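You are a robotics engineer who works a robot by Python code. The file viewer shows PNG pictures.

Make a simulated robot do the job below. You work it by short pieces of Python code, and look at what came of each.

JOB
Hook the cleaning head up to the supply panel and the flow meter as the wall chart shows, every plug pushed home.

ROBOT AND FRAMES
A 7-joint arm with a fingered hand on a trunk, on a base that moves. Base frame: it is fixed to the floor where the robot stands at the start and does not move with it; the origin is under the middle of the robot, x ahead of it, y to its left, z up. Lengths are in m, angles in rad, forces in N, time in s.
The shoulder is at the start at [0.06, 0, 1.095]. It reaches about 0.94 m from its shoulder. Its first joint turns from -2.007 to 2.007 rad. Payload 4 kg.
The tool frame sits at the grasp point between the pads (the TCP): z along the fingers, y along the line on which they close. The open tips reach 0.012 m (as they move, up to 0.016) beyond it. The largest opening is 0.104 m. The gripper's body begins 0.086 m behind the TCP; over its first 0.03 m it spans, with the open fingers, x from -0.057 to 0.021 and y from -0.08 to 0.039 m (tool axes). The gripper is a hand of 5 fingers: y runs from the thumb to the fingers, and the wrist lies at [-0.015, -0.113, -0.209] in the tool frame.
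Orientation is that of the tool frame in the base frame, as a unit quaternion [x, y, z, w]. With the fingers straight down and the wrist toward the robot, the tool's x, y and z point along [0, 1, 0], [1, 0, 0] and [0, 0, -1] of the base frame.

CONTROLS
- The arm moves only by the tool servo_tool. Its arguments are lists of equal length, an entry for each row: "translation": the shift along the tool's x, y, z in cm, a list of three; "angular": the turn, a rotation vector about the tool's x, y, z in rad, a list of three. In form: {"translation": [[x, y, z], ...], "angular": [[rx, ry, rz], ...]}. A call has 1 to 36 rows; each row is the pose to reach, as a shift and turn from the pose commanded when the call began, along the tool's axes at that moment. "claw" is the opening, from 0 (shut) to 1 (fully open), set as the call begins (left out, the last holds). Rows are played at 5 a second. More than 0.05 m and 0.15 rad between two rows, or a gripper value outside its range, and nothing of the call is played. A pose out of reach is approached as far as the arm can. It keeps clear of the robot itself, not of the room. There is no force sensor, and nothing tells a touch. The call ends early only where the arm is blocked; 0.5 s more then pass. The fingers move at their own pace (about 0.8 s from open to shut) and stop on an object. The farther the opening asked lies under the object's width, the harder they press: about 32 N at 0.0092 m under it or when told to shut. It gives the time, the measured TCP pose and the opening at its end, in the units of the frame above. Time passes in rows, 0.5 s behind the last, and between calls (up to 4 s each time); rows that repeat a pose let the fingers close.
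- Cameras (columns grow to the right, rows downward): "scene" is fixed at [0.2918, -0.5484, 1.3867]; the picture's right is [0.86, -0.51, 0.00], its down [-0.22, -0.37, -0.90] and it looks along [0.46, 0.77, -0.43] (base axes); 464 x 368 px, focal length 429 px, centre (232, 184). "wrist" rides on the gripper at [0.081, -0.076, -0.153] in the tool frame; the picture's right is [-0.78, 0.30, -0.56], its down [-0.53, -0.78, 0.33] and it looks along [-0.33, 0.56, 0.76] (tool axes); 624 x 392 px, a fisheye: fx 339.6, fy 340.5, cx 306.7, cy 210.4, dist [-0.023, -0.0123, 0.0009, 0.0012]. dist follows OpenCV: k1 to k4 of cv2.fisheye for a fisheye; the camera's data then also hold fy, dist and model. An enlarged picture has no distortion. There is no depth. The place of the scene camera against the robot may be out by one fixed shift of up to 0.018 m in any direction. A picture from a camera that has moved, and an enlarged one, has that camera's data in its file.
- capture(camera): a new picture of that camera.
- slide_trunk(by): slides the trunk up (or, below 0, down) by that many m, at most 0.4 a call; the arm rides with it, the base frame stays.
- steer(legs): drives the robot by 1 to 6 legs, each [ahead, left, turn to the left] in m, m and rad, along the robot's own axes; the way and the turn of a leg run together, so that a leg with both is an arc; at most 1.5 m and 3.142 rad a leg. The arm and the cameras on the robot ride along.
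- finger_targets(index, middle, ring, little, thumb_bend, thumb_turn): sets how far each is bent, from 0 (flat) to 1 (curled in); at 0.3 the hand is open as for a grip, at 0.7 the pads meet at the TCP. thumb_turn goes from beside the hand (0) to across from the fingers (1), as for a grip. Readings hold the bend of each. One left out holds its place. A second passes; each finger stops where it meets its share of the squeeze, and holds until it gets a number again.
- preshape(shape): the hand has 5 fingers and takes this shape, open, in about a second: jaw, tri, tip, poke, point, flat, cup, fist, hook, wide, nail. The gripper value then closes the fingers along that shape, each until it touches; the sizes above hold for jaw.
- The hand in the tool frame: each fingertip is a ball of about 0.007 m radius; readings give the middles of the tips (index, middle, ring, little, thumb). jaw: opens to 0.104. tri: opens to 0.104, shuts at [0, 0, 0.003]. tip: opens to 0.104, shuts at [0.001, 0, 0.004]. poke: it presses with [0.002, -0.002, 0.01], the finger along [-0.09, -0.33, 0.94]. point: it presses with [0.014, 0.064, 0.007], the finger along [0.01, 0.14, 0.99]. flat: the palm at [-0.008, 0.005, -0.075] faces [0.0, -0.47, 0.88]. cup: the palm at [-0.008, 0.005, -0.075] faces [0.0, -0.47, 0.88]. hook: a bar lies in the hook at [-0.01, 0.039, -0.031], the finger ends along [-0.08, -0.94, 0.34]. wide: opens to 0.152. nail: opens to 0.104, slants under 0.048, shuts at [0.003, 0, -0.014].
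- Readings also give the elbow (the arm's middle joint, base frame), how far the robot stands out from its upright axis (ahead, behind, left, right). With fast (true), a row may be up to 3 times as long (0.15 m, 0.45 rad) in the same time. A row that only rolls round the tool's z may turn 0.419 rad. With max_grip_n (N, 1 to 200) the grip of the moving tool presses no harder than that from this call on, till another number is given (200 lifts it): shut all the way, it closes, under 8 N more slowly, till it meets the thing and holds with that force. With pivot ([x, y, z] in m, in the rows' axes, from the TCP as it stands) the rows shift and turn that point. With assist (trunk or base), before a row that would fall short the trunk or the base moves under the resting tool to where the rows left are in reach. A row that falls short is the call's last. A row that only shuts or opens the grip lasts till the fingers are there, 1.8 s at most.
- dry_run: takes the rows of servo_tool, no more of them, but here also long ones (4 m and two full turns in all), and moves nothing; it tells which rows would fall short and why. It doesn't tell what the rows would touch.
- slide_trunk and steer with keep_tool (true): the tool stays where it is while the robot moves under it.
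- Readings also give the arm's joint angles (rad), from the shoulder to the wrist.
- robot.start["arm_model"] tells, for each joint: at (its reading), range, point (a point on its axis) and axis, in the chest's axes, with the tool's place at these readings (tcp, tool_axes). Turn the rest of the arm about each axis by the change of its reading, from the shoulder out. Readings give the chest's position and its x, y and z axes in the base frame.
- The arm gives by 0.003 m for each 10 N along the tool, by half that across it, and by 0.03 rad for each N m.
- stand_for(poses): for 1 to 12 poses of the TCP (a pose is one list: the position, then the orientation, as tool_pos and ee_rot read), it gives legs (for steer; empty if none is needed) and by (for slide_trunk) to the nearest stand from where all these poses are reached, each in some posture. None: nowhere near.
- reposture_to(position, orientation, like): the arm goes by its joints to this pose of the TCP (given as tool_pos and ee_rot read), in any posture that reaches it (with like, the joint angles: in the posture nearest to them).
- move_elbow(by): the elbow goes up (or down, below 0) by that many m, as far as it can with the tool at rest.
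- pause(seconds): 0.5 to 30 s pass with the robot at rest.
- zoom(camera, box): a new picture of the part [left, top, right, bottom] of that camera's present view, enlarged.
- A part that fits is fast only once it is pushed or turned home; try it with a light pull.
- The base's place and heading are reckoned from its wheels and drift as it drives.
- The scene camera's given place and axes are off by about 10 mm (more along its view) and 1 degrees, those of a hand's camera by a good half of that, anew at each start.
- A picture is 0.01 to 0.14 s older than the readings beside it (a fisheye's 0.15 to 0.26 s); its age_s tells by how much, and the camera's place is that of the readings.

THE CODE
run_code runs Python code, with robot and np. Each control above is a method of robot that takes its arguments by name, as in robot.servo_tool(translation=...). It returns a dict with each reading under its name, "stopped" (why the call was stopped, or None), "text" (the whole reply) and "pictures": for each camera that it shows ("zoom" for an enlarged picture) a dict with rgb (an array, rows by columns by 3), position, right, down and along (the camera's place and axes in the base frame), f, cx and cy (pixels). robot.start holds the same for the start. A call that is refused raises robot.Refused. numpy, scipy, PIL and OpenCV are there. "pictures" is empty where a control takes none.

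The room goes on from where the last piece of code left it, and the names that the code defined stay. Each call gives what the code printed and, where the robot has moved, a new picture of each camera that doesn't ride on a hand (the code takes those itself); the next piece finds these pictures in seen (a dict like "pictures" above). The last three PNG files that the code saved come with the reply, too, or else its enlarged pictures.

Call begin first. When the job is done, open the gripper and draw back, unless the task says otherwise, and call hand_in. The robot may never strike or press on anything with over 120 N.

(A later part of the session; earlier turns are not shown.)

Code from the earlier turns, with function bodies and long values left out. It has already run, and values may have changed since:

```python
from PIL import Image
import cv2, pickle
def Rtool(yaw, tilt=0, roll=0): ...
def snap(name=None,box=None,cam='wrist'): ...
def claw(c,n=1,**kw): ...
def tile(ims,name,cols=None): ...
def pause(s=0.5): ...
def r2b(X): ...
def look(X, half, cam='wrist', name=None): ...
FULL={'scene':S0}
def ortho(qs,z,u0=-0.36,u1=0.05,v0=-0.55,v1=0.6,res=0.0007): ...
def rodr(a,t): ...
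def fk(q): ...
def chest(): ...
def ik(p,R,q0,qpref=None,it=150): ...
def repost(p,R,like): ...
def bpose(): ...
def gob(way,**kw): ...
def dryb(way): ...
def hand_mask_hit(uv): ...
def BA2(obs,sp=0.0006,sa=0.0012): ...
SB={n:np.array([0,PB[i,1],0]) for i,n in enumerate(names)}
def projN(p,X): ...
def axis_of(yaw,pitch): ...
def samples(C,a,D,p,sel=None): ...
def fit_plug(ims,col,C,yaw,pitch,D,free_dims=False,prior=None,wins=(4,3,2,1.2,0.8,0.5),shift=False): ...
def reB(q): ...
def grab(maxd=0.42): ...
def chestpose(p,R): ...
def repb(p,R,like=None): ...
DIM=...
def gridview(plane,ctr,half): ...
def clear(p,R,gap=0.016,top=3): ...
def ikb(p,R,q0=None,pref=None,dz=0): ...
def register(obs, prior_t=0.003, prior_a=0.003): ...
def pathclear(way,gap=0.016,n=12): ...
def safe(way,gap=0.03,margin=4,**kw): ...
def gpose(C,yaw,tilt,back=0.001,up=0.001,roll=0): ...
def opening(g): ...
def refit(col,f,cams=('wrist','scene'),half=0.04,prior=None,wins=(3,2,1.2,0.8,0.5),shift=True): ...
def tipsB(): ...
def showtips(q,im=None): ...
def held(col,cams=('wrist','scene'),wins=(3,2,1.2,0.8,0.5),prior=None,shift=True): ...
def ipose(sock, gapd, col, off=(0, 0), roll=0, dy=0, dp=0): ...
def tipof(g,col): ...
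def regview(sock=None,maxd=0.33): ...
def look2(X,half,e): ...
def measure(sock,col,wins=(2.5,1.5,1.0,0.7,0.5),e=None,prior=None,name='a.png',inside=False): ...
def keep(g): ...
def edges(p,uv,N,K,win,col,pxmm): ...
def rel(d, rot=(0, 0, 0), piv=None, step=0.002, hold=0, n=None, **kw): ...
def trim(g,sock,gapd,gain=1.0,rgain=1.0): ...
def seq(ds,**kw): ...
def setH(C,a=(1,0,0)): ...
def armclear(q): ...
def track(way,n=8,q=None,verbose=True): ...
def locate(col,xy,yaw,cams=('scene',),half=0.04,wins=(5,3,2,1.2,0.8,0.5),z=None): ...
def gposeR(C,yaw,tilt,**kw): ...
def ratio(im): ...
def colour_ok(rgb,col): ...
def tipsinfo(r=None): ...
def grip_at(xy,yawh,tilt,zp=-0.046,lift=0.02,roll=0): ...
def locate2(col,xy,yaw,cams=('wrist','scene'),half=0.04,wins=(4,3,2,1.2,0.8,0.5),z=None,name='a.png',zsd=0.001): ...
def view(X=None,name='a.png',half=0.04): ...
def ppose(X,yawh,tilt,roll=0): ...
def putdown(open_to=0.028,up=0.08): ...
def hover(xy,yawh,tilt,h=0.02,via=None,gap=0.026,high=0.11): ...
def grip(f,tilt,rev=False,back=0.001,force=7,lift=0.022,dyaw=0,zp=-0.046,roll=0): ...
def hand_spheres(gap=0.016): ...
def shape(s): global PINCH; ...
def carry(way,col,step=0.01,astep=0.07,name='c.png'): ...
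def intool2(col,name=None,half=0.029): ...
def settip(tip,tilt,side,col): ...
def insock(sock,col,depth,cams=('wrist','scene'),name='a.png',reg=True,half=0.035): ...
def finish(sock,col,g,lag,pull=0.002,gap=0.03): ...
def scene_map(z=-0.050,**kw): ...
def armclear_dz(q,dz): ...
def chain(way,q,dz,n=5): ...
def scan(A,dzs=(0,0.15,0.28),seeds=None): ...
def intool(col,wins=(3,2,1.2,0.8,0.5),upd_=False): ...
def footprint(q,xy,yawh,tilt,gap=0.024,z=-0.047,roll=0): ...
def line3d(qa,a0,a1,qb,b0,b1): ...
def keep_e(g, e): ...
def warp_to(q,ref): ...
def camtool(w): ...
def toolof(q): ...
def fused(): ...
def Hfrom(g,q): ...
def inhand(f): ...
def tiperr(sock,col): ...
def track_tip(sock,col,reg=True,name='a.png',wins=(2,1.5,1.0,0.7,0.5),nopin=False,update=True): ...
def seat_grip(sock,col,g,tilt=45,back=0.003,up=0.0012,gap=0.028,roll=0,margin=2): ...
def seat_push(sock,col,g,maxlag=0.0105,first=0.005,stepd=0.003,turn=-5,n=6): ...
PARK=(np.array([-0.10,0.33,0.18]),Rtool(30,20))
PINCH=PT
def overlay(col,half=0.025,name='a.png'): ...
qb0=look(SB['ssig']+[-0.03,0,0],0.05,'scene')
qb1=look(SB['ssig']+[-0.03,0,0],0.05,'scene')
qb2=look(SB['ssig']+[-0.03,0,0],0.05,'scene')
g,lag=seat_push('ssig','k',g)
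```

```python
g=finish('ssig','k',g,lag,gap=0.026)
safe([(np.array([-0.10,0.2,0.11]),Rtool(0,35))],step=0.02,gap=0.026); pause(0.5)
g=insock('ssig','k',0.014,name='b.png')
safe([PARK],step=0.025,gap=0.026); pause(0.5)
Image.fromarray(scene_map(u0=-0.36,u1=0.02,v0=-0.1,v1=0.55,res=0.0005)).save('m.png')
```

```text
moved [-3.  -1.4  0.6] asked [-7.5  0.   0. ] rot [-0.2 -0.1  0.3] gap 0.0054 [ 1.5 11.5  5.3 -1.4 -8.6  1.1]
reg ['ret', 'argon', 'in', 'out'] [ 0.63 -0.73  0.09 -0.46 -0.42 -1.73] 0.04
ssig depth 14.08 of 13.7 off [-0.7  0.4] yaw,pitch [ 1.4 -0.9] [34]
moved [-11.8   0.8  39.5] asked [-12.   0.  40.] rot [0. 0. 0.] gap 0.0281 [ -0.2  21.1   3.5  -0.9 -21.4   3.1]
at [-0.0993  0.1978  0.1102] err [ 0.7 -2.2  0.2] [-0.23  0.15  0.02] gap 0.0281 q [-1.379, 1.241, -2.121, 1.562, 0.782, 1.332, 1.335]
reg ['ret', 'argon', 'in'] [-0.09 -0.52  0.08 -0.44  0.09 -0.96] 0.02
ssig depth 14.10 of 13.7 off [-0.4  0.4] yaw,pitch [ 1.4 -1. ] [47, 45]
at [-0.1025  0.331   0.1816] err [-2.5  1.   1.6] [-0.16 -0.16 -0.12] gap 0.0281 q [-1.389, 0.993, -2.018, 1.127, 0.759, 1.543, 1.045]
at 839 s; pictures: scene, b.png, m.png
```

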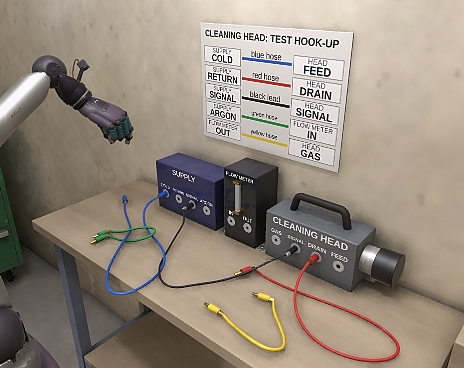

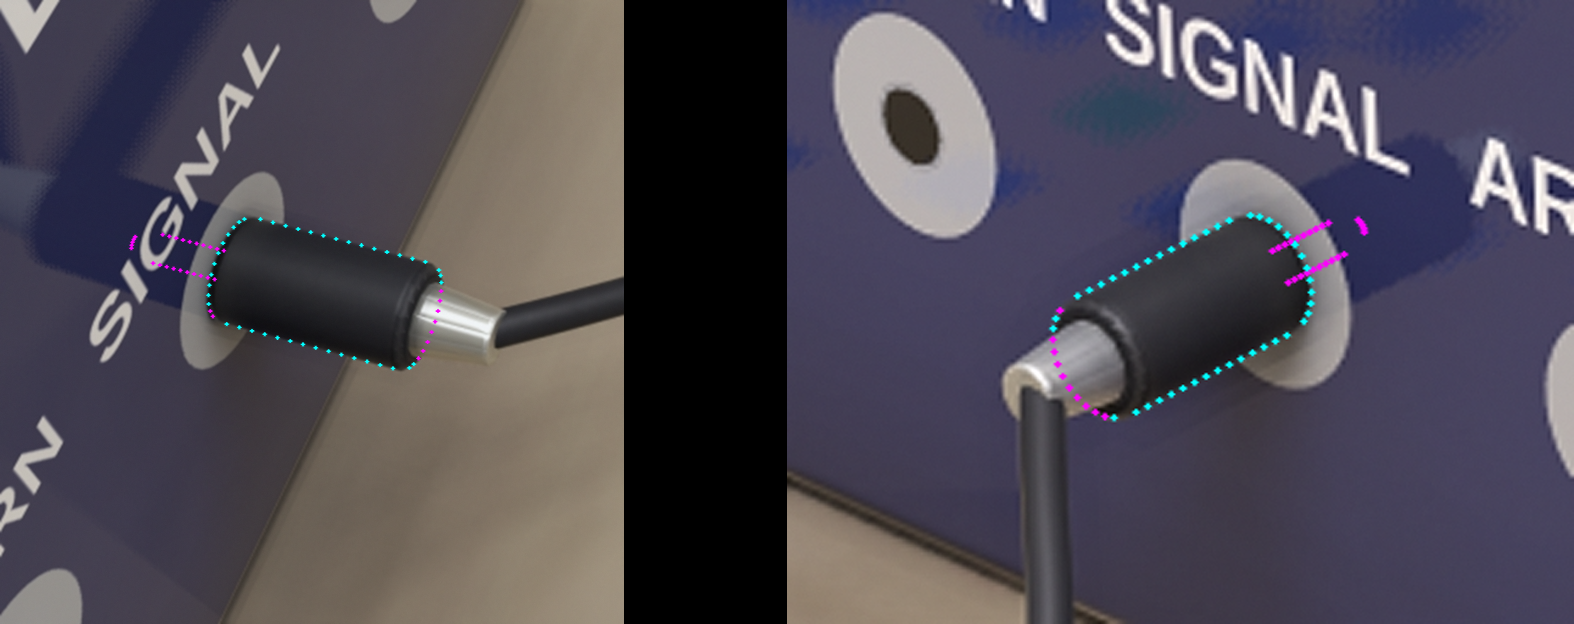

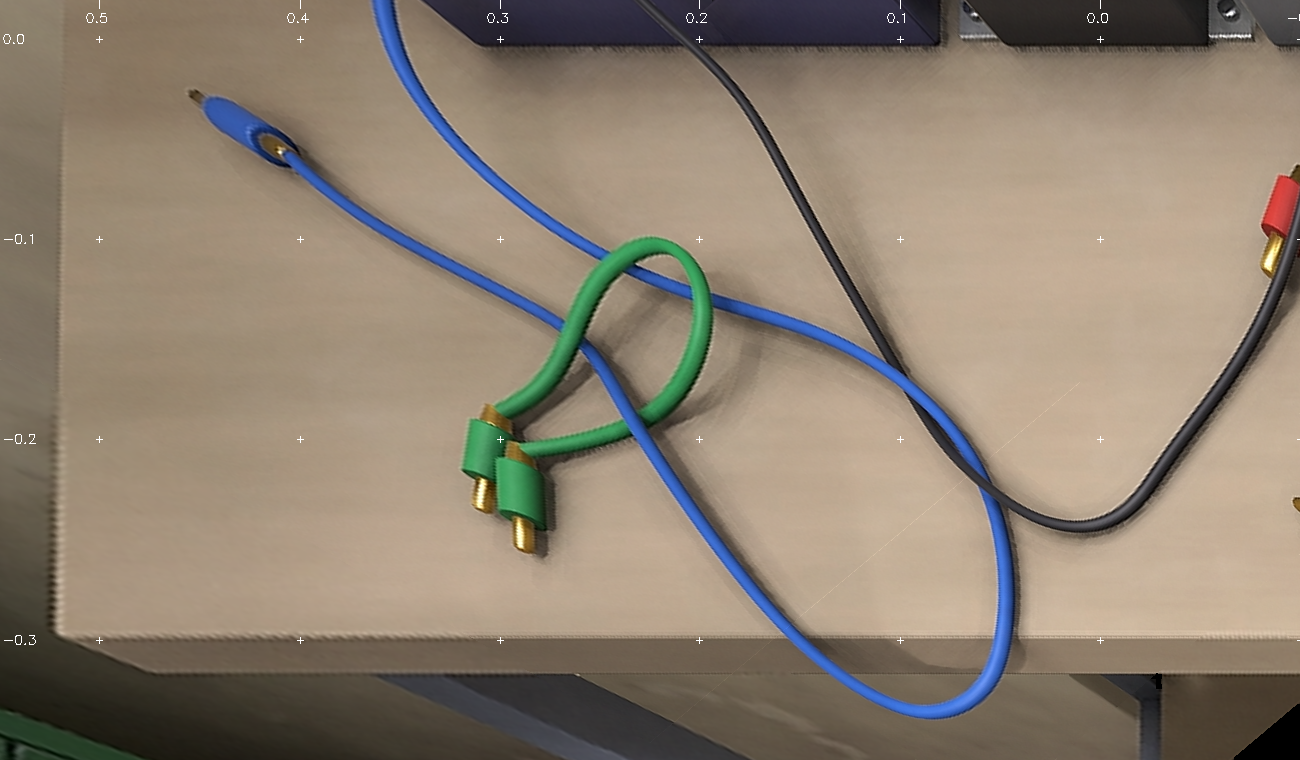

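```python
claw(opening(0.019),3,max_grip_n=200)
QG=[.13,.34,.41,1.77,.62,1.04,-1.45]
way=[ppose([-0.2,0.31,0.14],70,10),ppose([-0.2,0.31,0.12],120,5),ppose([-0.205,0.305,0.10],176,0),ppose([-0.205,0.305,0.0],176,0)]
print(pathclear(way,0.02),dryb(way)); track(way)
print(ikb(*way[-1],QG,QG))
```

```text
(46.3, 'table', 'index') every row is in reach
[-1.86  0.82 -2.11  1.61  0.74  1.26  0.27] 0.0 (222, 'table', 'upper')
[-1.95  0.42 -1.96  1.66  0.81  1.13 -0.59] 0.0 (222, 'table', 'upper')
[-1.26  0.29 -1.27  1.51  0.92  1.51 -1.54] 0.0 (222, 'table', 'upper')
[-1.21  0.38 -1.2   1.73  1.03  1.35 -1.76] 0.0 (174, 'supply', 'fore')
(array([ 0.1309,  0.1941,  0.4254,  1.7342,  0.6054,  1.073 , -1.4802]), np.float64(9.41779041808628e-06), np.float64(0.5082627557137056))
at 840 s; pictures: scene
```

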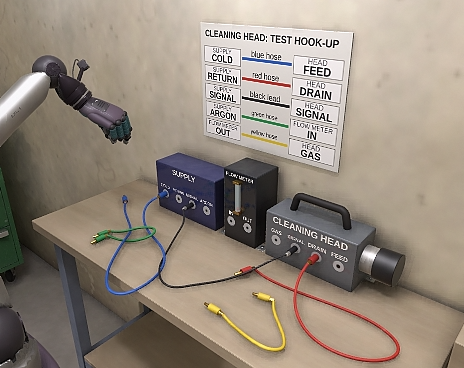

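```python
safe(way,step=0.025,gap=0.02); pause(0.6)
FULL['wrist']=snap()
qg=look([-0.21,0.297,-0.048],0.05)
f1=locate2('g',[-0.205,0.305],178,cams=('wrist',),name=None,half=0.03)
f2=locate2('g',[-0.228,0.289],178,cams=('wrist',),name=None,half=0.03)
tile([qg['rgb'],f1['ov'][0],f2['ov'][0]],'a.png',3)
```

```text
at [-0.2041  0.3043  0.0015] err [ 0.1 -0.6 -2. ] [0.18 0.32 0.02] gap 0.02 q [-0.609, 0.195, -0.428, 1.738, 0.782, 1.166, -1.609]
plug [-0.208   0.3041 -0.0476] [174.1  -0. ] [17] [ 0. -0.]
plug [-0.2285  0.2872 -0.0476] [181.4  -0. ] [16] [ 0. -0.]
at 850 s; pictures: scene, a.png
```

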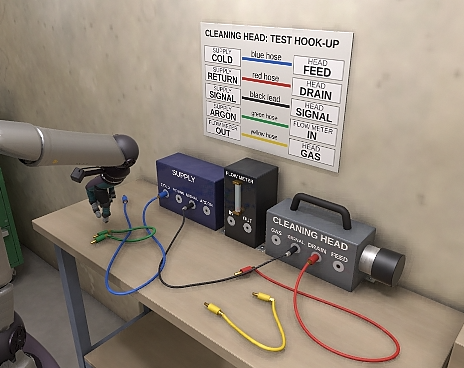

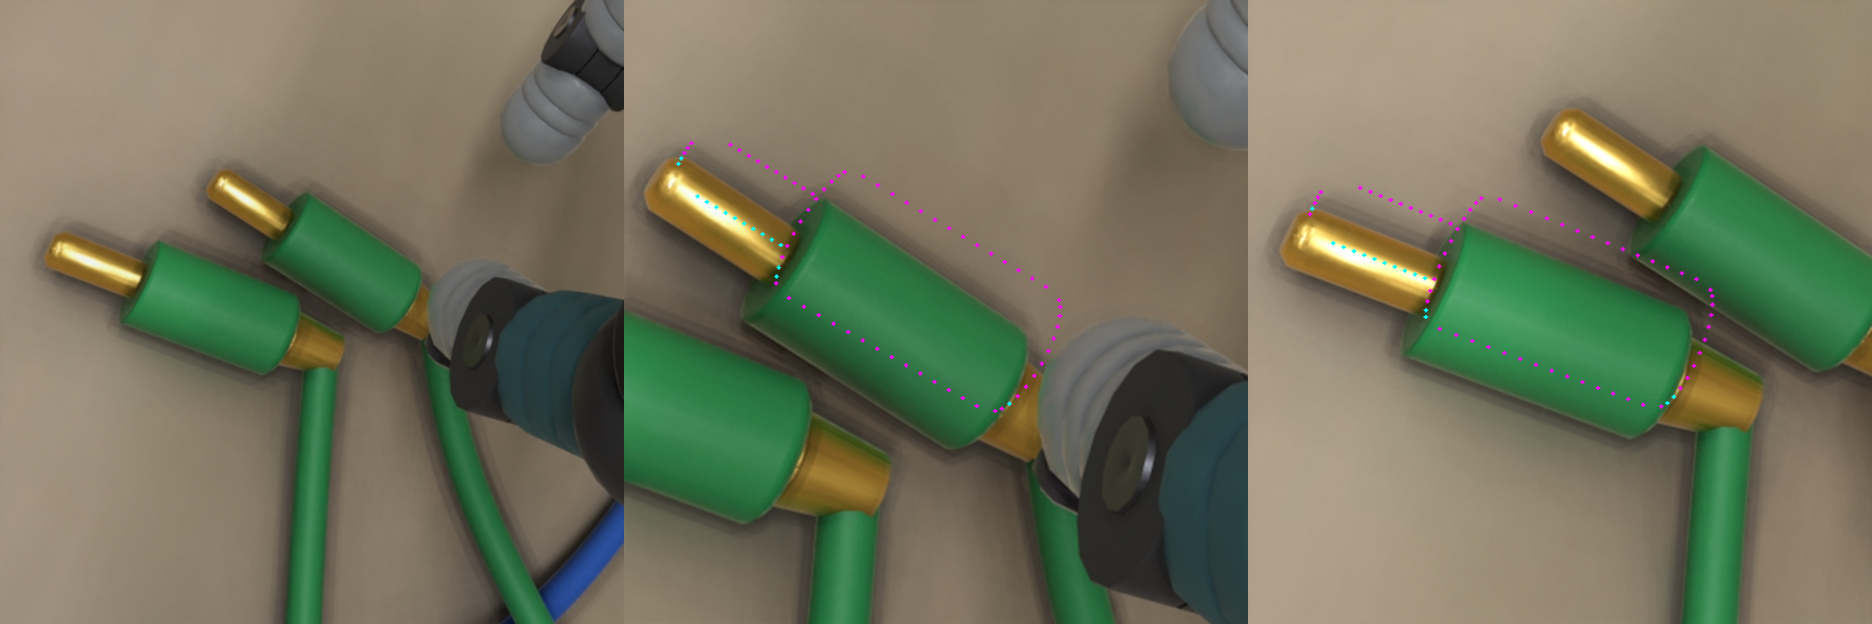

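```python
print(DIM)
f1=locate2('g',[-0.2105,0.3008],171,cams=('wrist',),name=None,half=0.03)
f2=locate2('g',[-0.2305,0.2843],181,cams=('wrist',),name=None,half=0.03)
o=ortho([qg],-0.049,u0=-0.27,u1=-0.15,v0=0.24,v1=0.36,res=0.12/624)[:624,:624]
tile([o,f1['ov'][0],f2['ov'][0]],'a.png',3)
```

```text
{'r': [0.0079, 0.026, 0.0039, 0.0177], 'b': [0.0079, 0.026, 0.0039, 0.0177], 'g': [0.0069, 0.026, 0.0029, 0.0147], 'y': [0.0069, 0.026, 0.0029, 0.0147], 'k': [0.0069, 0.026, 0.0019, 0.0137]}
plug [-0.2102  0.2995 -0.0476] [171.4   0.1] [72] [-0.  0.]
plug [-0.2296  0.2836 -0.0476] [181.3   0.1] [69] [ 0. -0.]
at 850 s; pictures: a.png
```

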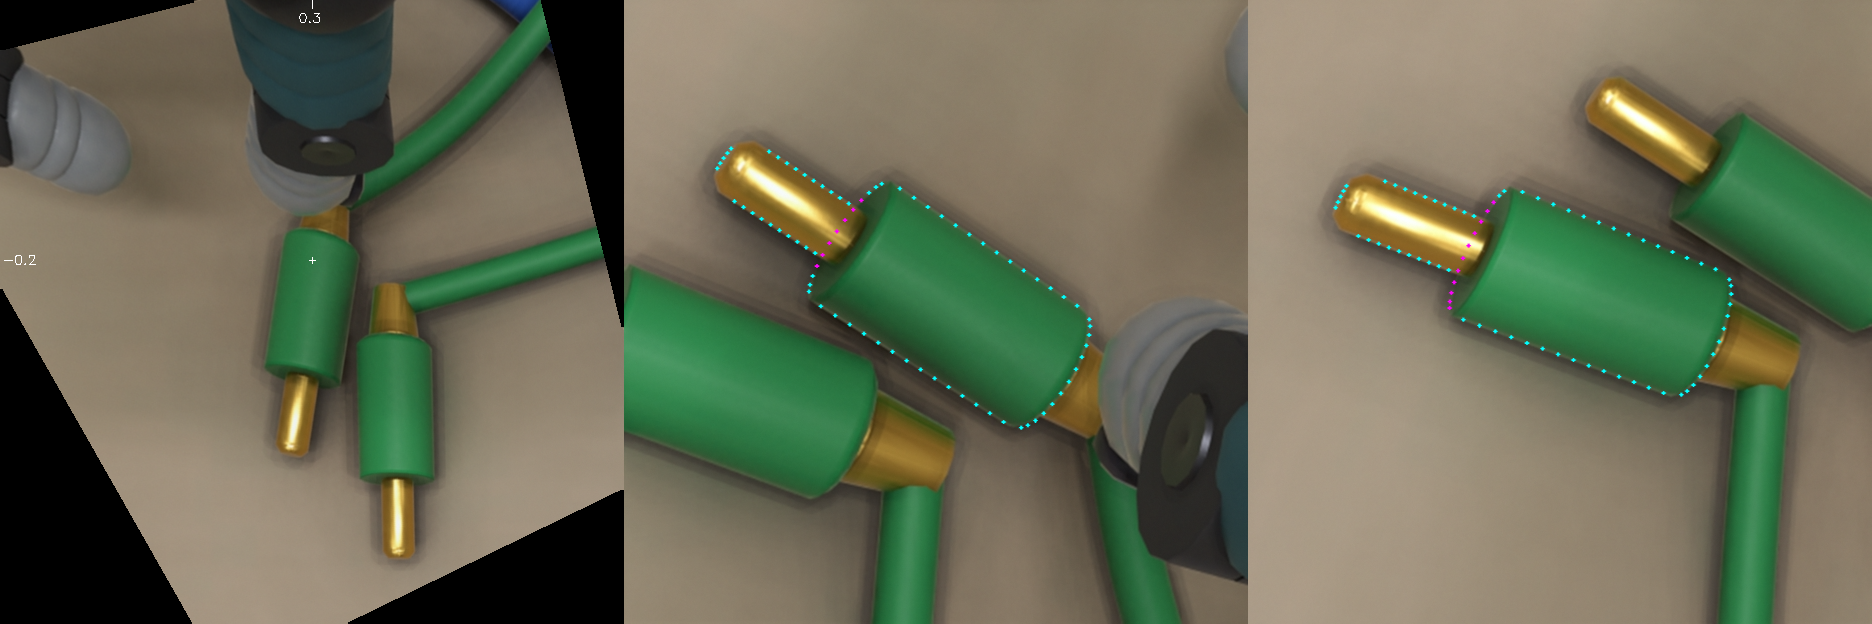

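```python
claw(opening(0.020),3,max_grip_n=200)
A=ppose([-0.1935,0.2985,-0.045],172,0)
gob((A[0]+[0,0,0.018],A[1]),step=0.01); pause(0.5); d=A[0]-fused()[0]; print(d)
rel([d[0]*0.8,d[1]*0.8,d[2]],step=0.004); pause(0.5); print(bpose()[0]+bpose()[1]@PINCH)
FULL['wrist']=snap(); q0=look([-0.205,0.297,-0.048],0.045)
rel([-0.0165,0.002,0],step=0.002); pause(0.5); print(bpose()[0]+bpose()[1]@PINCH)
FULL['wrist']=snap(); q1=look([-0.205,0.297,-0.048],0.045); q2=look([-0.21,0.297,-0.048],0.05,'scene')
tile([q0['rgb'],q1['rgb'],cv2.resize(q2['rgb'],(787,624))],'a.png',3)
```

```text
at [-0.1931  0.2975 -0.0225] err [-0.4 -0.8  1. ] [-0.08 -0.33  0.32] gap 0.0208 q [-0.59, 0.227, -0.428, 1.78, 0.82, 1.084, -1.635]
[ 0.001   0.0009 -0.0185]
moved [  2.4   2.5 -18.7] asked [  0.8   0.7 -18.5] rot [0. 0. 0.] gap 0.0208 [  0.5  15.9   4.2   0.1 -19.    3.7]
[-0.1915  0.3004 -0.0448]
moved [-16.    3.9  -1.2] asked [-16.5   2.    0. ] rot [0. 0. 0.] gap 0.0209 [  0.5  15.9   4.2   0.1 -19.    3.7]
[-0.2074  0.3043 -0.0457]
at 857 s; pictures: scene
```

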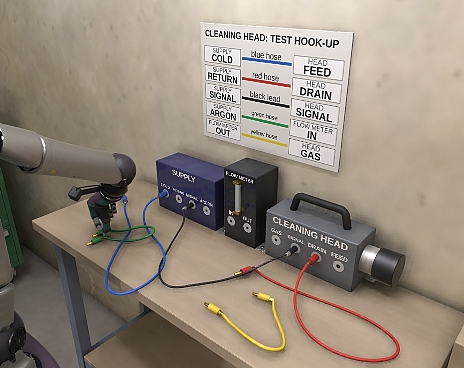

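```python
tile([q0['rgb'],q1['rgb']],'a.png',2); Image.fromarray(cv2.resize(q2['rgb'],(787,624))).save('b.png')
```

```text
at 857 s; pictures: a.png, b.png
```

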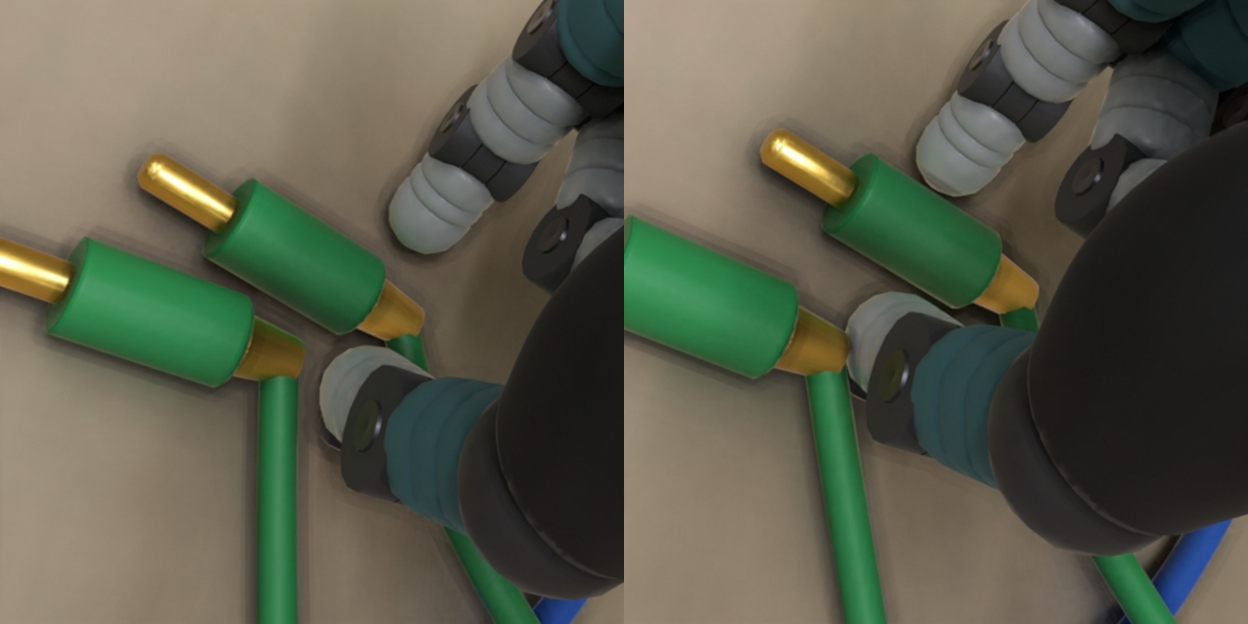

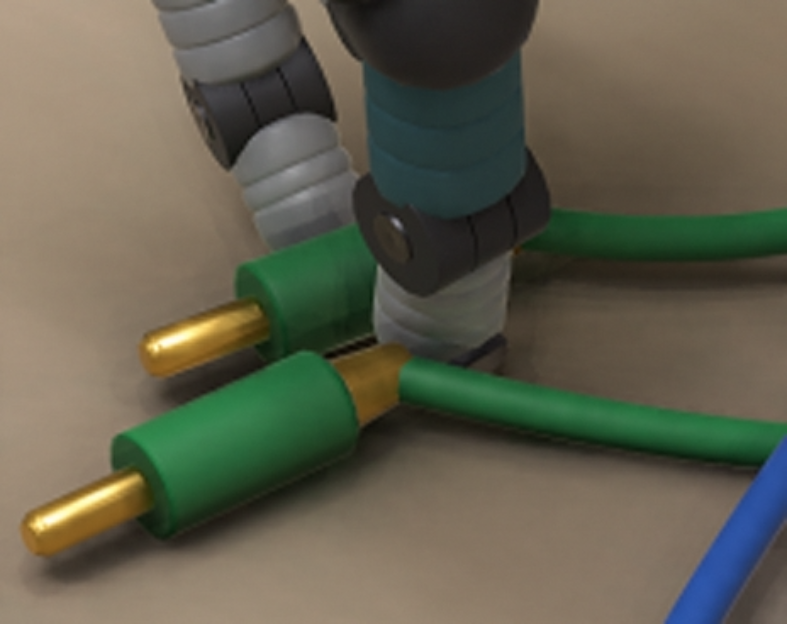

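```python
rel([-0.001,0,-0.001],n=1)
claw(0,5,max_grip_n=6); print(tipsinfo())
rel([0,0,0.008],step=0.004); pause(0.5); print(tipsinfo())
safe([ppose([-0.205,0.335,-0.038],150,0),ppose([-0.20,0.375,-0.038],100,0)],step=0.008,astep=0.07,gap=0.016); pause(0.5); print(tipsinfo())
view(half=0.05)
```

```text
moved [-2.5  0.2  1.1] asked [-1.  0. -1.] rot [-0.  -0.1 -0.1] gap 0.0212 [  0.5  15.9   4.2   0.1 -19.    3.7]
gap 0.0113 tips [  1.1  11.8   3.6   0.3 -12.1   2.9]
moved [ 1.6 -1.5  6.6] asked [0. 0. 8.] rot [0. 0. 0.] gap 0.0113 [  1.1  11.8   3.6   0.3 -12.1   2.9]
gap 0.0113 tips [  1.1  11.8   3.6   0.3 -12.1   2.9]
at [-0.2001  0.3736 -0.035 ] err [-0.3 -0.7 -0.5] [0.11 0.4  0.14] gap 0.0113 q [-1.332, 0.168, -0.663, 1.902, -0.374, 0.571, 0.787]
gap 0.0113 tips [  1.1  11.8   3.6   0.3 -12.1   2.9]
at 866 s; pictures: scene, a.png
```

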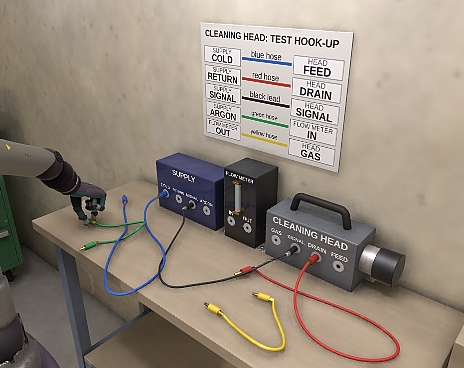

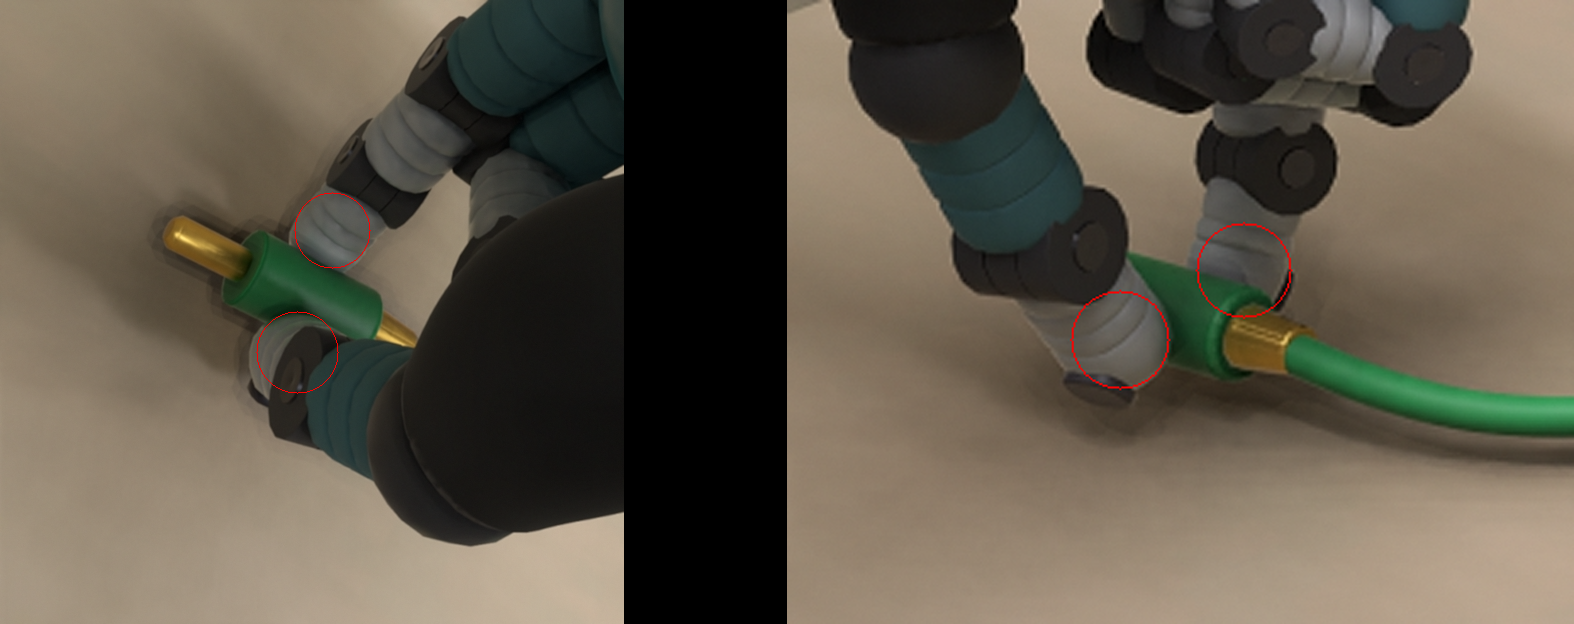

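```python
putdown(0.026,0.10); pause(0.8)
safe(ppose([-0.19,0.39,0.11],90,10),step=0.02); pause(0.5)
Image.fromarray(scene_map(u0=-0.36,u1=0.02,v0=-0.1,v1=0.55,res=0.0005)).save('m.png')
```

```text
moved [-1.4  0.5 -4.2] asked [ 0.  0. -5.] rot [ 0.2 -0.  -0. ] gap 0.0113 [  1.1  11.8   3.6   0.3 -12.1   2.9]
moved [ -0.1  -1.1 102.1] asked [  0.   0. 100.] rot [-0.  -0.  -0.1] gap 0.027 [  0.3  19.9   4.8  -0.6 -20.5   3. ]
at [-0.1911  0.3894  0.1125] err [-1.1  0.8 -0.8] [-0.18 -0.24 -0.06] gap 0.027 q [-1.318, 0.047, -0.621, 1.593, -0.332, 0.927, 0.883]
at 874 s; pictures: scene, m.png
```

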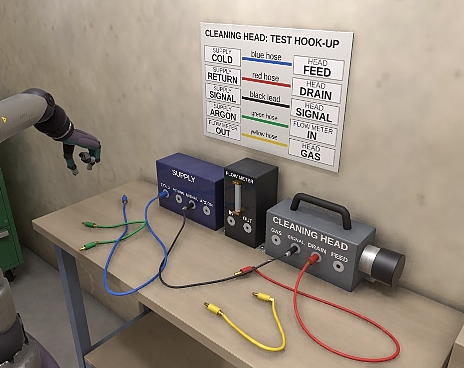

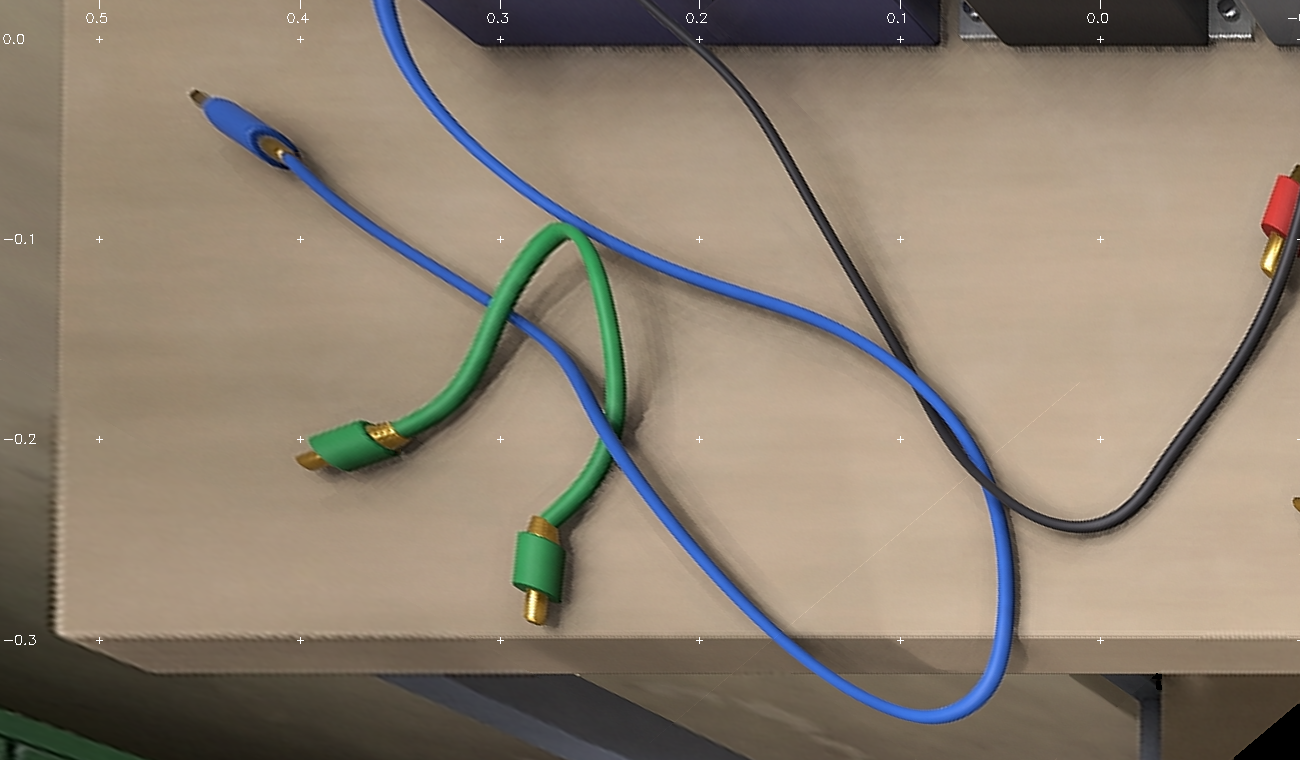

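```python
shape('nail'); claw(opening(0.026),4,max_grip_n=200)
for sock in ('in','argon','out','gas'):
  for tl in (14,18,22):
    settip([1.5+27.7*np.cos(np.radians(tl)),0,-11+27.7*np.sin(np.radians(tl))],tl,0,'g')
    for roll in (-20,-10,0,10,20):
        print(sock,tl,roll,clear(*ipose(sock,-0.009,'g',roll=roll),0.016,3))
```

```text
in 14 -20 [(-7.6, 'tube', 'index'), (8.3, 'tube', 'mid'), (10.5, 'fm', 'index')]
in 14 -10 [(-7.1, 'tube', 'index'), (9.7, 'tube', 'mid'), (10.5, 'fm', 'index')]
in 14 0 [(-4.0, 'tube', 'index'), (10.4, 'tube', 'mid'), (10.5, 'fm', 'index')]
in 14 10 [(-0.7, 'tube', 'index'), (10.5, 'fm', 'index'), (11.7, 'tube', 'mid')]
in 14 20 [(1.8, 'tube', 'index'), (1.9, 'tube', 'thumb'), (10.5, 'fm', 'index')]
in 18 -20 [(-6.6, 'tube', 'index'), (9.2, 'tube', 'mid'), (11.0, 'fm', 'index')]
in 18 -10 [(-5.6, 'tube', 'index'), (10.9, 'tube', 'mid'), (11.0, 'fm', 'index')]
in 18 0 [(-1.6, 'tube', 'index'), (11.0, 'fm', 'index'), (12.1, 'tube', 'mid')]
in 18 10 [(4.0, 'tube', 'index'), (11.0, 'fm', 'index'), (12.7, 'fm', 'thumb')]
in 18 20 [(6.5, 'tube', 'thumb'), (6.7, 'tube', 'index'), (11.0, 'fm', 'index')]
in 22 -20 [(-5.6, 'tube', 'index'), (10.2, 'tube', 'mid'), (11.5, 'fm', 'index')]
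in 22 -10 [(-4.3, 'tube', 'index'), (11.5, 'fm', 'index'), (12.1, 'tube', 'mid')]
in 22 0 [(-0.7, 'tube', 'index'), (11.5, 'fm', 'index'), (13.2, 'fm', 'thumb')]
in 22 10 [(5.1, 'tube', 'index'), (11.5, 'fm', 'index'), (13.2, 'fm', 'thumb')]
in 22 20 [(9.7, 'tube', 'index'), (11.4, 'tube', 'thumb'), (11.5, 'fm', 'index')]
argon 14 -20 [(10.5, 'supply', 'cam'), (10.5, 'supply', 'index'), (11.9, 'supply', 'thumb')]
argon 14 -10 [(10.5, 'supply', 'index'), (11.9, 'supply', 'thumb'), (20.5, 'fm', 'index')]
argon 14 0 [(10.5, 'supply', 'index'), (11.9, 'supply', 'thumb'), (16.9, 'fm', 'index')]
argon 14 10 [(10.5, 'supply', 'index'), (11.9, 'supply', 'thumb'), (14.7, 'fm', 'index')]
argon 14 20 [(10.5, 'supply', 'index'), (11.9, 'supply', 'thumb'), (13.6, 'fm', 'index')]
argon 18 -20 [(11.0, 'supply', 'index'), (12.5, 'supply', 'thumb'), (13.0, 'supply', 'cam')]
argon 18 -10 [(11.0, 'supply', 'index'), (12.5, 'supply', 'thumb'), (21.9, 'fm', 'index')]
argon 18 0 [(11.0, 'supply', 'index'), (12.5, 'supply', 'thumb'), (18.5, 'fm', 'index')]
argon 18 10 [(11.0, 'supply', 'index'), (12.5, 'supply', 'thumb'), (16.4, 'fm', 'index')]
argon 18 20 [(11.0, 'supply', 'index'), (12.5, 'supply', 'thumb'), (15.4, 'fm', 'index')]
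argon 22 -20 [(11.5, 'supply', 'index'), (13.1, 'supply', 'thumb'), (14.7, 'supply', 'cam')]
argon 22 -10 [(11.5, 'supply', 'index'), (13.1, 'supply', 'thumb'), (23.2, 'fm', 'index')]
argon 22 0 [(11.5, 'supply', 'index'), (13.1, 'supply', 'thumb'), (20.0, 'fm', 'index')]
argon 22 10 [(11.5, 'supply', 'index'), (13.1, 'supply', 'thumb'), (18.1, 'fm', 'index')]
argon 22 20 [(11.5, 'supply', 'index'), (13.1, 'supply', 'thumb'), (17.2, 'fm', 'index')]
out 14 -20 [(-3.1, 'tube', 'thumb'), (1.8, 'tube', 'index'), (10.5, 'supply', 'cam')]
out 14 -10 [(-5.0, 'tube', 'thumb'), (4.4, 'tube', 'index'), (9.6, 'fm', 'cam')]
out 14 0 [(-5.0, 'tube', 'thumb'), (-1.4, 'fm', 'cam'), (7.0, 'tube', 'index')]
out 14 10 [(-5.5, 'tube', 'thumb'), (10.0, 'tube', 'index'), (10.2, 'fm', 'cam')]
out 14 20 [(-6.1, 'tube', 'thumb'), (10.9, 'fm', 'index'), (11.9, 'fm', 'thumb')]
out 18 -20 [(-0.9, 'tube', 'thumb'), (7.3, 'tube', 'index'), (11.1, 'fm', 'index')]
out 18 -10 [(-2.3, 'tube', 'thumb'), (10.2, 'tube', 'index'), (10.3, 'fm', 'cam')]
out 18 0 [(-3.0, 'tube', 'thumb'), (1.2, 'fm', 'cam'), (11.3, 'fm', 'index')]
out 18 10 [(-4.0, 'tube', 'thumb'), (11.3, 'fm', 'index'), (12.5, 'fm', 'thumb')]
out 18 20 [(-5.0, 'tube', 'thumb'), (11.3, 'fm', 'index'), (12.5, 'fm', 'thumb')]
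out 22 -20 [(1.5, 'tube', 'thumb'), (11.6, 'fm', 'index'), (12.6, 'tube', 'index')]
out 22 -10 [(0.4, 'tube', 'thumb'), (10.9, 'fm', 'cam'), (11.7, 'fm', 'index')]
out 22 0 [(-1.2, 'tube', 'thumb'), (3.1, 'fm', 'cam'), (11.7, 'fm', 'index')]
out 22 10 [(-2.6, 'tube', 'thumb'), (11.8, 'fm', 'index'), (13.1, 'fm', 'thumb')]
out 22 20 [(-4.0, 'tube', 'thumb'), (11.7, 'fm', 'index'), (13.1, 'fm', 'thumb')]
gas 14 -20 [(-39.5, 'fm', 'cam'), (-2.9, 'tube', 'cam'), (10.5, 'head', 'index')]
gas 14 -10 [(-18.3, 'fm', 'cam'), (10.5, 'head', 'index'), (12.1, 'head', 'thumb')]
gas 14 0 [(-1.5, 'fm', 'cam'), (10.5, 'head', 'index'), (12.0, 'head', 'thumb')]
gas 14 10 [(10.5, 'head', 'index'), (11.8, 'fm', 'cam'), (12.0, 'head', 'thumb')]
gas 14 20 [(10.5, 'head', 'index'), (11.9, 'head', 'thumb'), (26.5, 'head', 'mid')]
gas 18 -20 [(-32.9, 'fm', 'cam'), (-1.2, 'tube', 'cam'), (11.0, 'head', 'index')]
gas 18 -10 [(-15.6, 'fm', 'cam'), (11.0, 'head', 'index'), (12.6, 'head', 'thumb')]
gas 18 0 [(1.2, 'fm', 'cam'), (11.0, 'head', 'index'), (12.6, 'head', 'thumb')]
gas 18 10 [(11.0, 'head', 'index'), (12.6, 'head', 'thumb'), (14.5, 'fm', 'cam')]
gas 18 20 [(11.0, 'head', 'index'), (12.5, 'head', 'thumb'), (27.4, 'head', 'mid')]
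gas 22 -20 [(-21.1, 'fm', 'cam'), (-4.1, 'tube', 'cam'), (11.5, 'head', 'index')]
gas 22 -10 [(-13.8, 'fm', 'cam'), (11.5, 'head', 'index'), (13.2, 'head', 'thumb')]
gas 22 0 [(3.0, 'fm', 'cam'), (11.5, 'head', 'index'), (13.1, 'head', 'thumb')]
gas 22 10 [(11.5, 'head', 'index'), (13.1, 'head', 'thumb'), (16.3, 'fm', 'cam')]
gas 22 20 [(11.5, 'head', 'index'), (13.1, 'head', 'thumb'), (28.2, 'head', 'mid')]
at 877 s; pictures: scene
```

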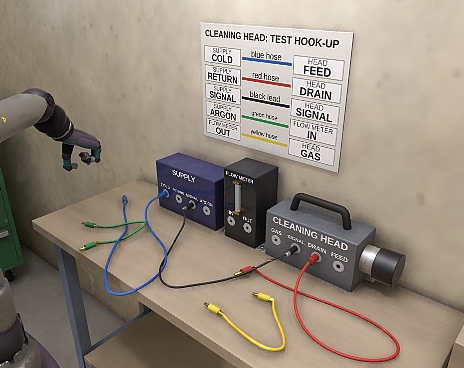

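```python
f=locate2('g',[-0.203,0.374],112,cams=('wrist',),name=None,half=0.035)
hover(f['C'][:2],np.degrees(f['yaw']),20,h=0.02)
f=locate2('g',f['C'][:2],np.degrees(f['yaw']),cams=('wrist',),name=None)
q=look(f['C'],0.07)
tile([f['ov'][0],footprint(q,f['C'][:2],np.degrees(f['yaw']),20,0.026)],'a.png')
```

```text
plug [-0.2051  0.367  -0.0476] [108.8   0.1] [64] [ 0. -0.]
at [-0.2048  0.3686 -0.0431] err [ 0.8 -0.8 -2.4] [ 0.17 -0.35 -0.14] gap 0.0268 q [-1.215, 0.133, -0.782, 2.04, 0.791, 0.398, -0.382]
plug [-0.2047  0.3681 -0.0476] [109.2   0.1] [64] [-0.  0.]
at 880 s; pictures: scene, a.png
```

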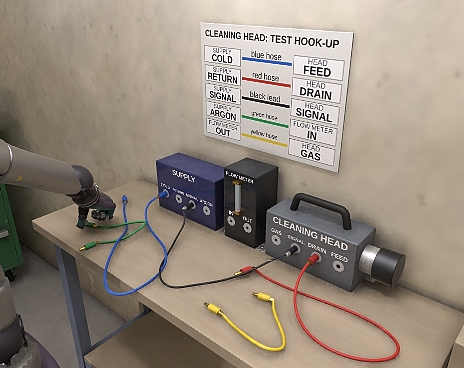

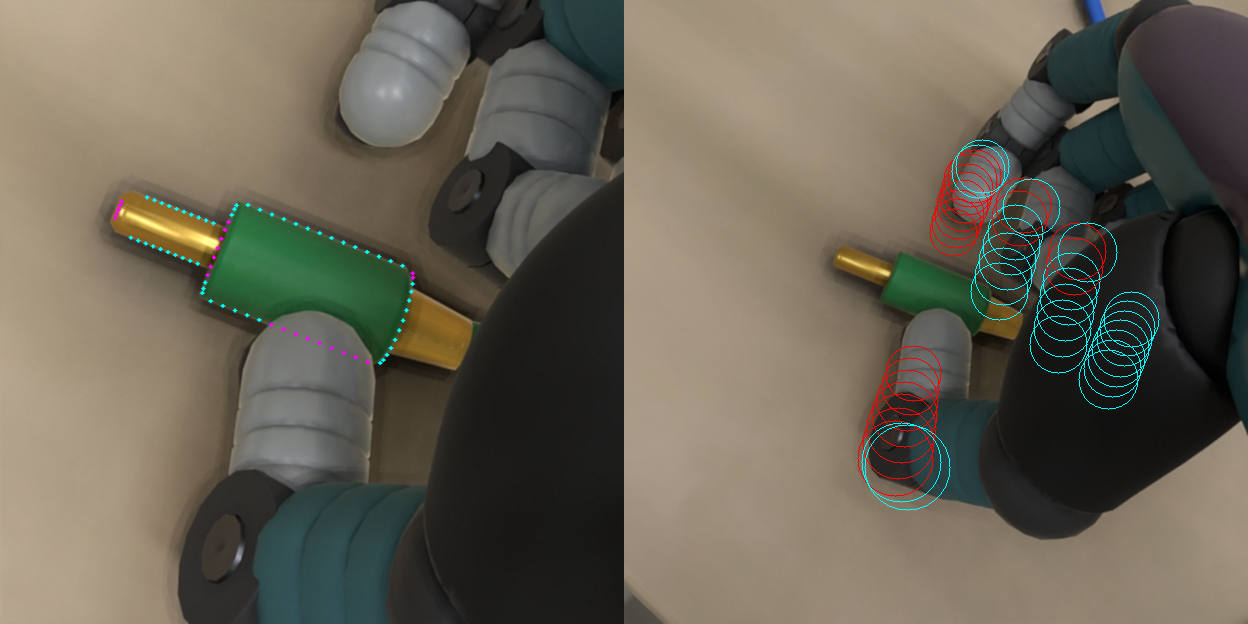

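```python
grip(f,20,force=8,zp=-0.047,lift=0.02,back=0.003)
claw(0,3,max_grip_n=13); pause(0.5)
g=intool('g',upd_=True)
view()
```

```text
at [-0.2031  0.3684 -0.0538] err [ 1.1  0.8 -0.1] [ 0.18 -0.26 -0.08] gap 0.0268 q [-1.166, 0.157, -0.747, 2.051, 0.883, 0.394, -0.483]
moved [-0.7 -0.7 -6.4] asked [-0.5 -0.8 -9.2] rot [0. 0. 0.] gap 0.0268 [  2.3  21.4 -13.1   1.9 -21.2 -15.1]
closed gap 0.0082 tips [  4.    8.8 -12.7   2.5 -14.8 -16. ] [-0.2041  0.3678 -0.0597]
moved [-0.   0.9 16.1] asked [ 0.  0. 20.] rot [0. 0. 0.] gap 0.0083 [  4.    8.8 -12.7   2.6 -16.8 -15.3]
lifted gap 0.0083 tips [  4.    8.8 -12.7   2.6 -16.8 -15.3]
  intool [ 3.4 -2.8 -9.9] tilt 14.9 side -3.7 [62] gap 0.0062 tips [  3.1   7.7 -12.1   3.  -15.  -15.5]
at 888 s; pictures: scene, a.png
```

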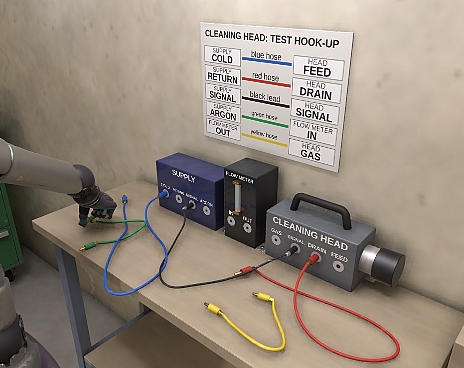

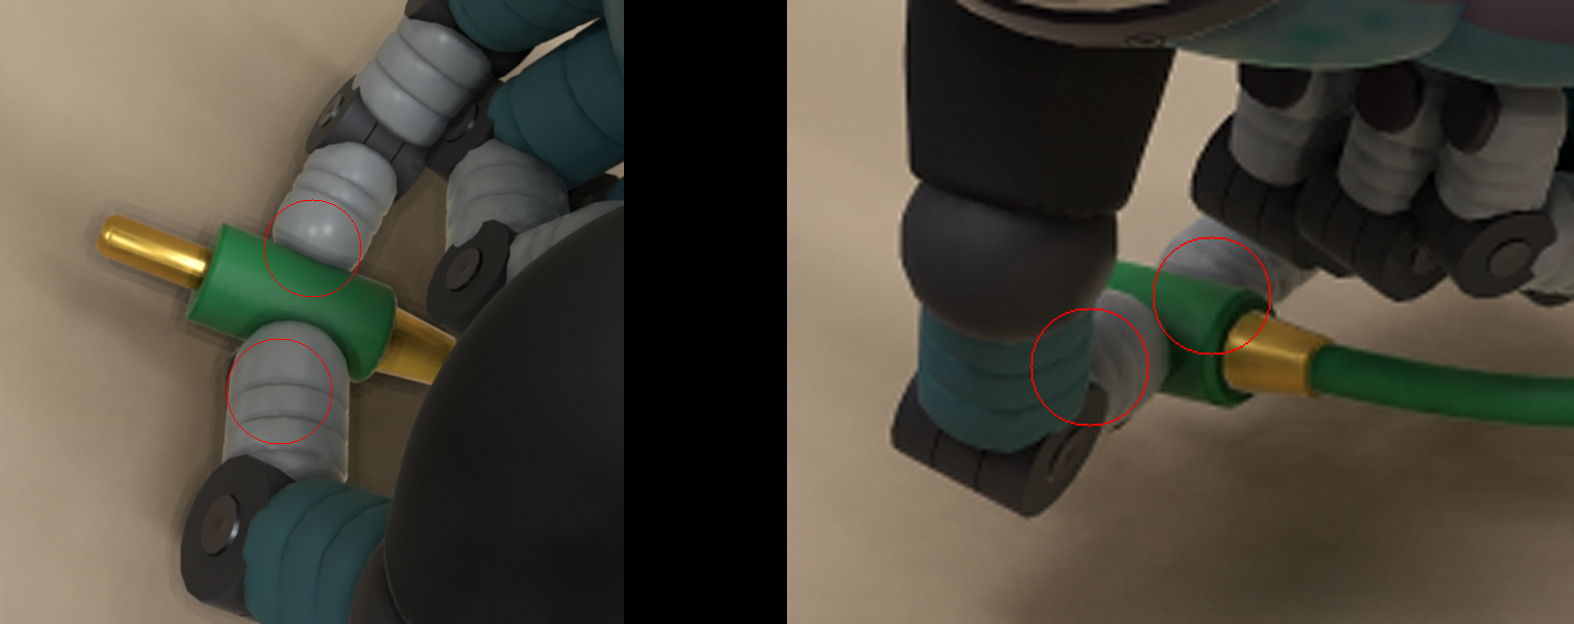

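```python
way=[ppose([-0.15,0.36,0.02],85,18),ppose([-0.11,0.29,0.065],45,18),ppose([-0.10,0.19,0.065],10,18)]
print(pathclear(way,0.016),dryb(way)); track(way)
ok=carry(way,'g',step=0.012,astep=0.07)
snap('s.png',[70,190,260,310],'scene');
```

```text
(22.4, 'table', 'index') every row is in reach
[-1.62  0.29 -1.23  1.84  0.31  0.5   0.47] 0.0 (198, 'table', 'fore')
[-1.64  0.65 -1.58  1.65  0.31  0.88  1.04] 0.0 (223, 'table', 'upper')
[-1.42  0.85 -1.65  1.55  0.31  1.17  1.39] 0.0 (191, 'supply', 'fore')
  intool [ 3.4 -2.6 -9.4] tilt 11.5 side -3.5 [59] gap 0.0062 tips [  3.1   7.7 -12.1   3.  -15.  -15.5]
  intool [ 3.5 -2.7 -9.2] tilt 8.2 side -7.9 [63] gap 0.0060 tips [  5.3   7.9 -13.6   1.8 -14.6 -14.8]
  intool [ 3.2 -2.8 -9.4] tilt 8.2 side -5.7 [57] gap 0.0064 tips [  4.5   7.8 -13.4   1.8 -14.6 -14.8]
q [-1.421, 0.777, -1.595, 1.559, 0.218, 1.148, 1.457]
at 896 s; pictures: scene, c.png, s.png
```

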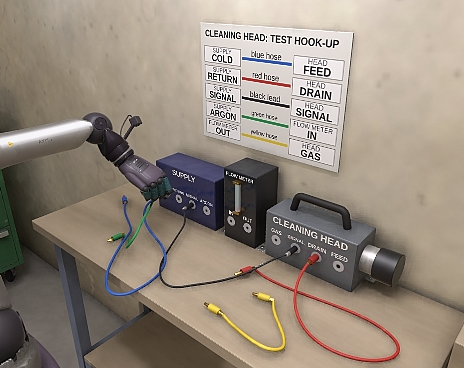

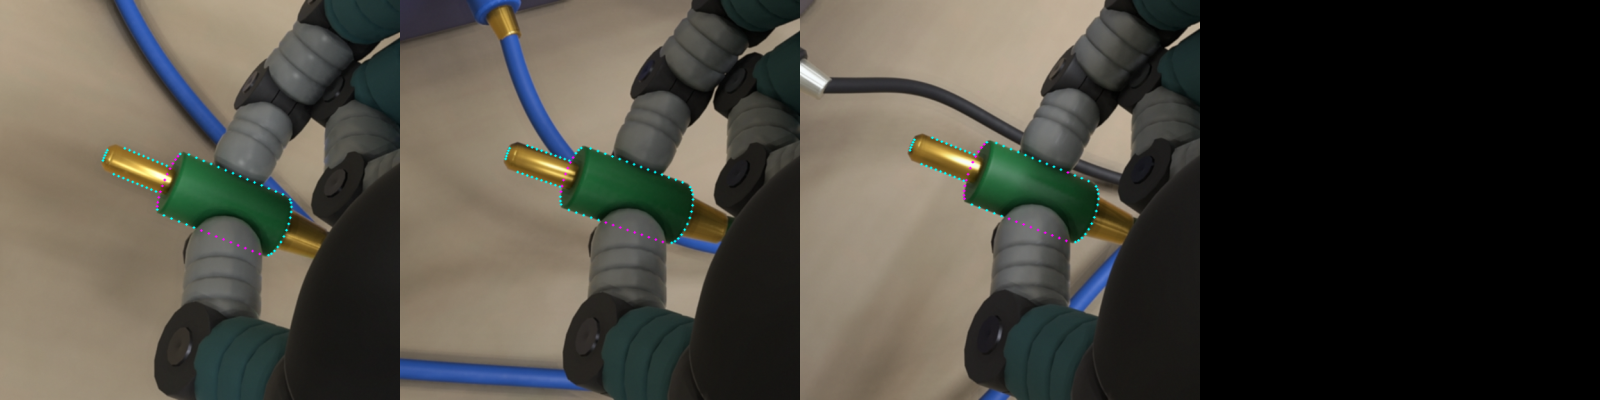

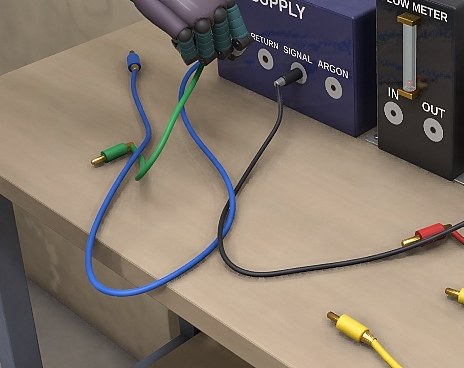

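```python
ims=[]
for w in [ppose([-0.10,0.09,0.04],-5,18),ppose([-0.11,0.02,0.02],-15,18),ppose([-0.115,-0.03,0.015],-20,18)]:
    ok=carry([w],'g',step=0.012,astep=0.07,name=None)
    ims.append(cv2.resize(snap(None,[70,195,240,310],'scene')['rgb'],(660,446)))
    if not ok: break
tile(ims,'a.png',3)
```

```text
intool [ 3.5 -3.  -9.8] tilt 8.5 side -4.8 [54] gap 0.0064 tips [  4.5   7.8 -13.4   1.8 -14.6 -14.8]
q [-1.236, 0.82, -1.592, 1.613, 0.229, 1.136, 1.522]
  intool [ 3.7 -2.5 -8.9] tilt 6.4 side -0.9 [57] gap 0.0051 tips [  3.6   8.7 -11.4   1.5 -13.6 -14.8]
q [-1.08, 0.846, -1.566, 1.649, 0.248, 1.101, 1.55]
  intool [ 3.8 -2.6 -8.5] tilt 3.3 side 1.4 [61] gap 0.0055 tips [  3.6   8.7 -11.4   3.1 -15.  -14.4]
q [-0.965, 0.852, -1.546, 1.649, 0.257, 1.084, 1.546]
at 906 s; pictures: scene, a.png
```

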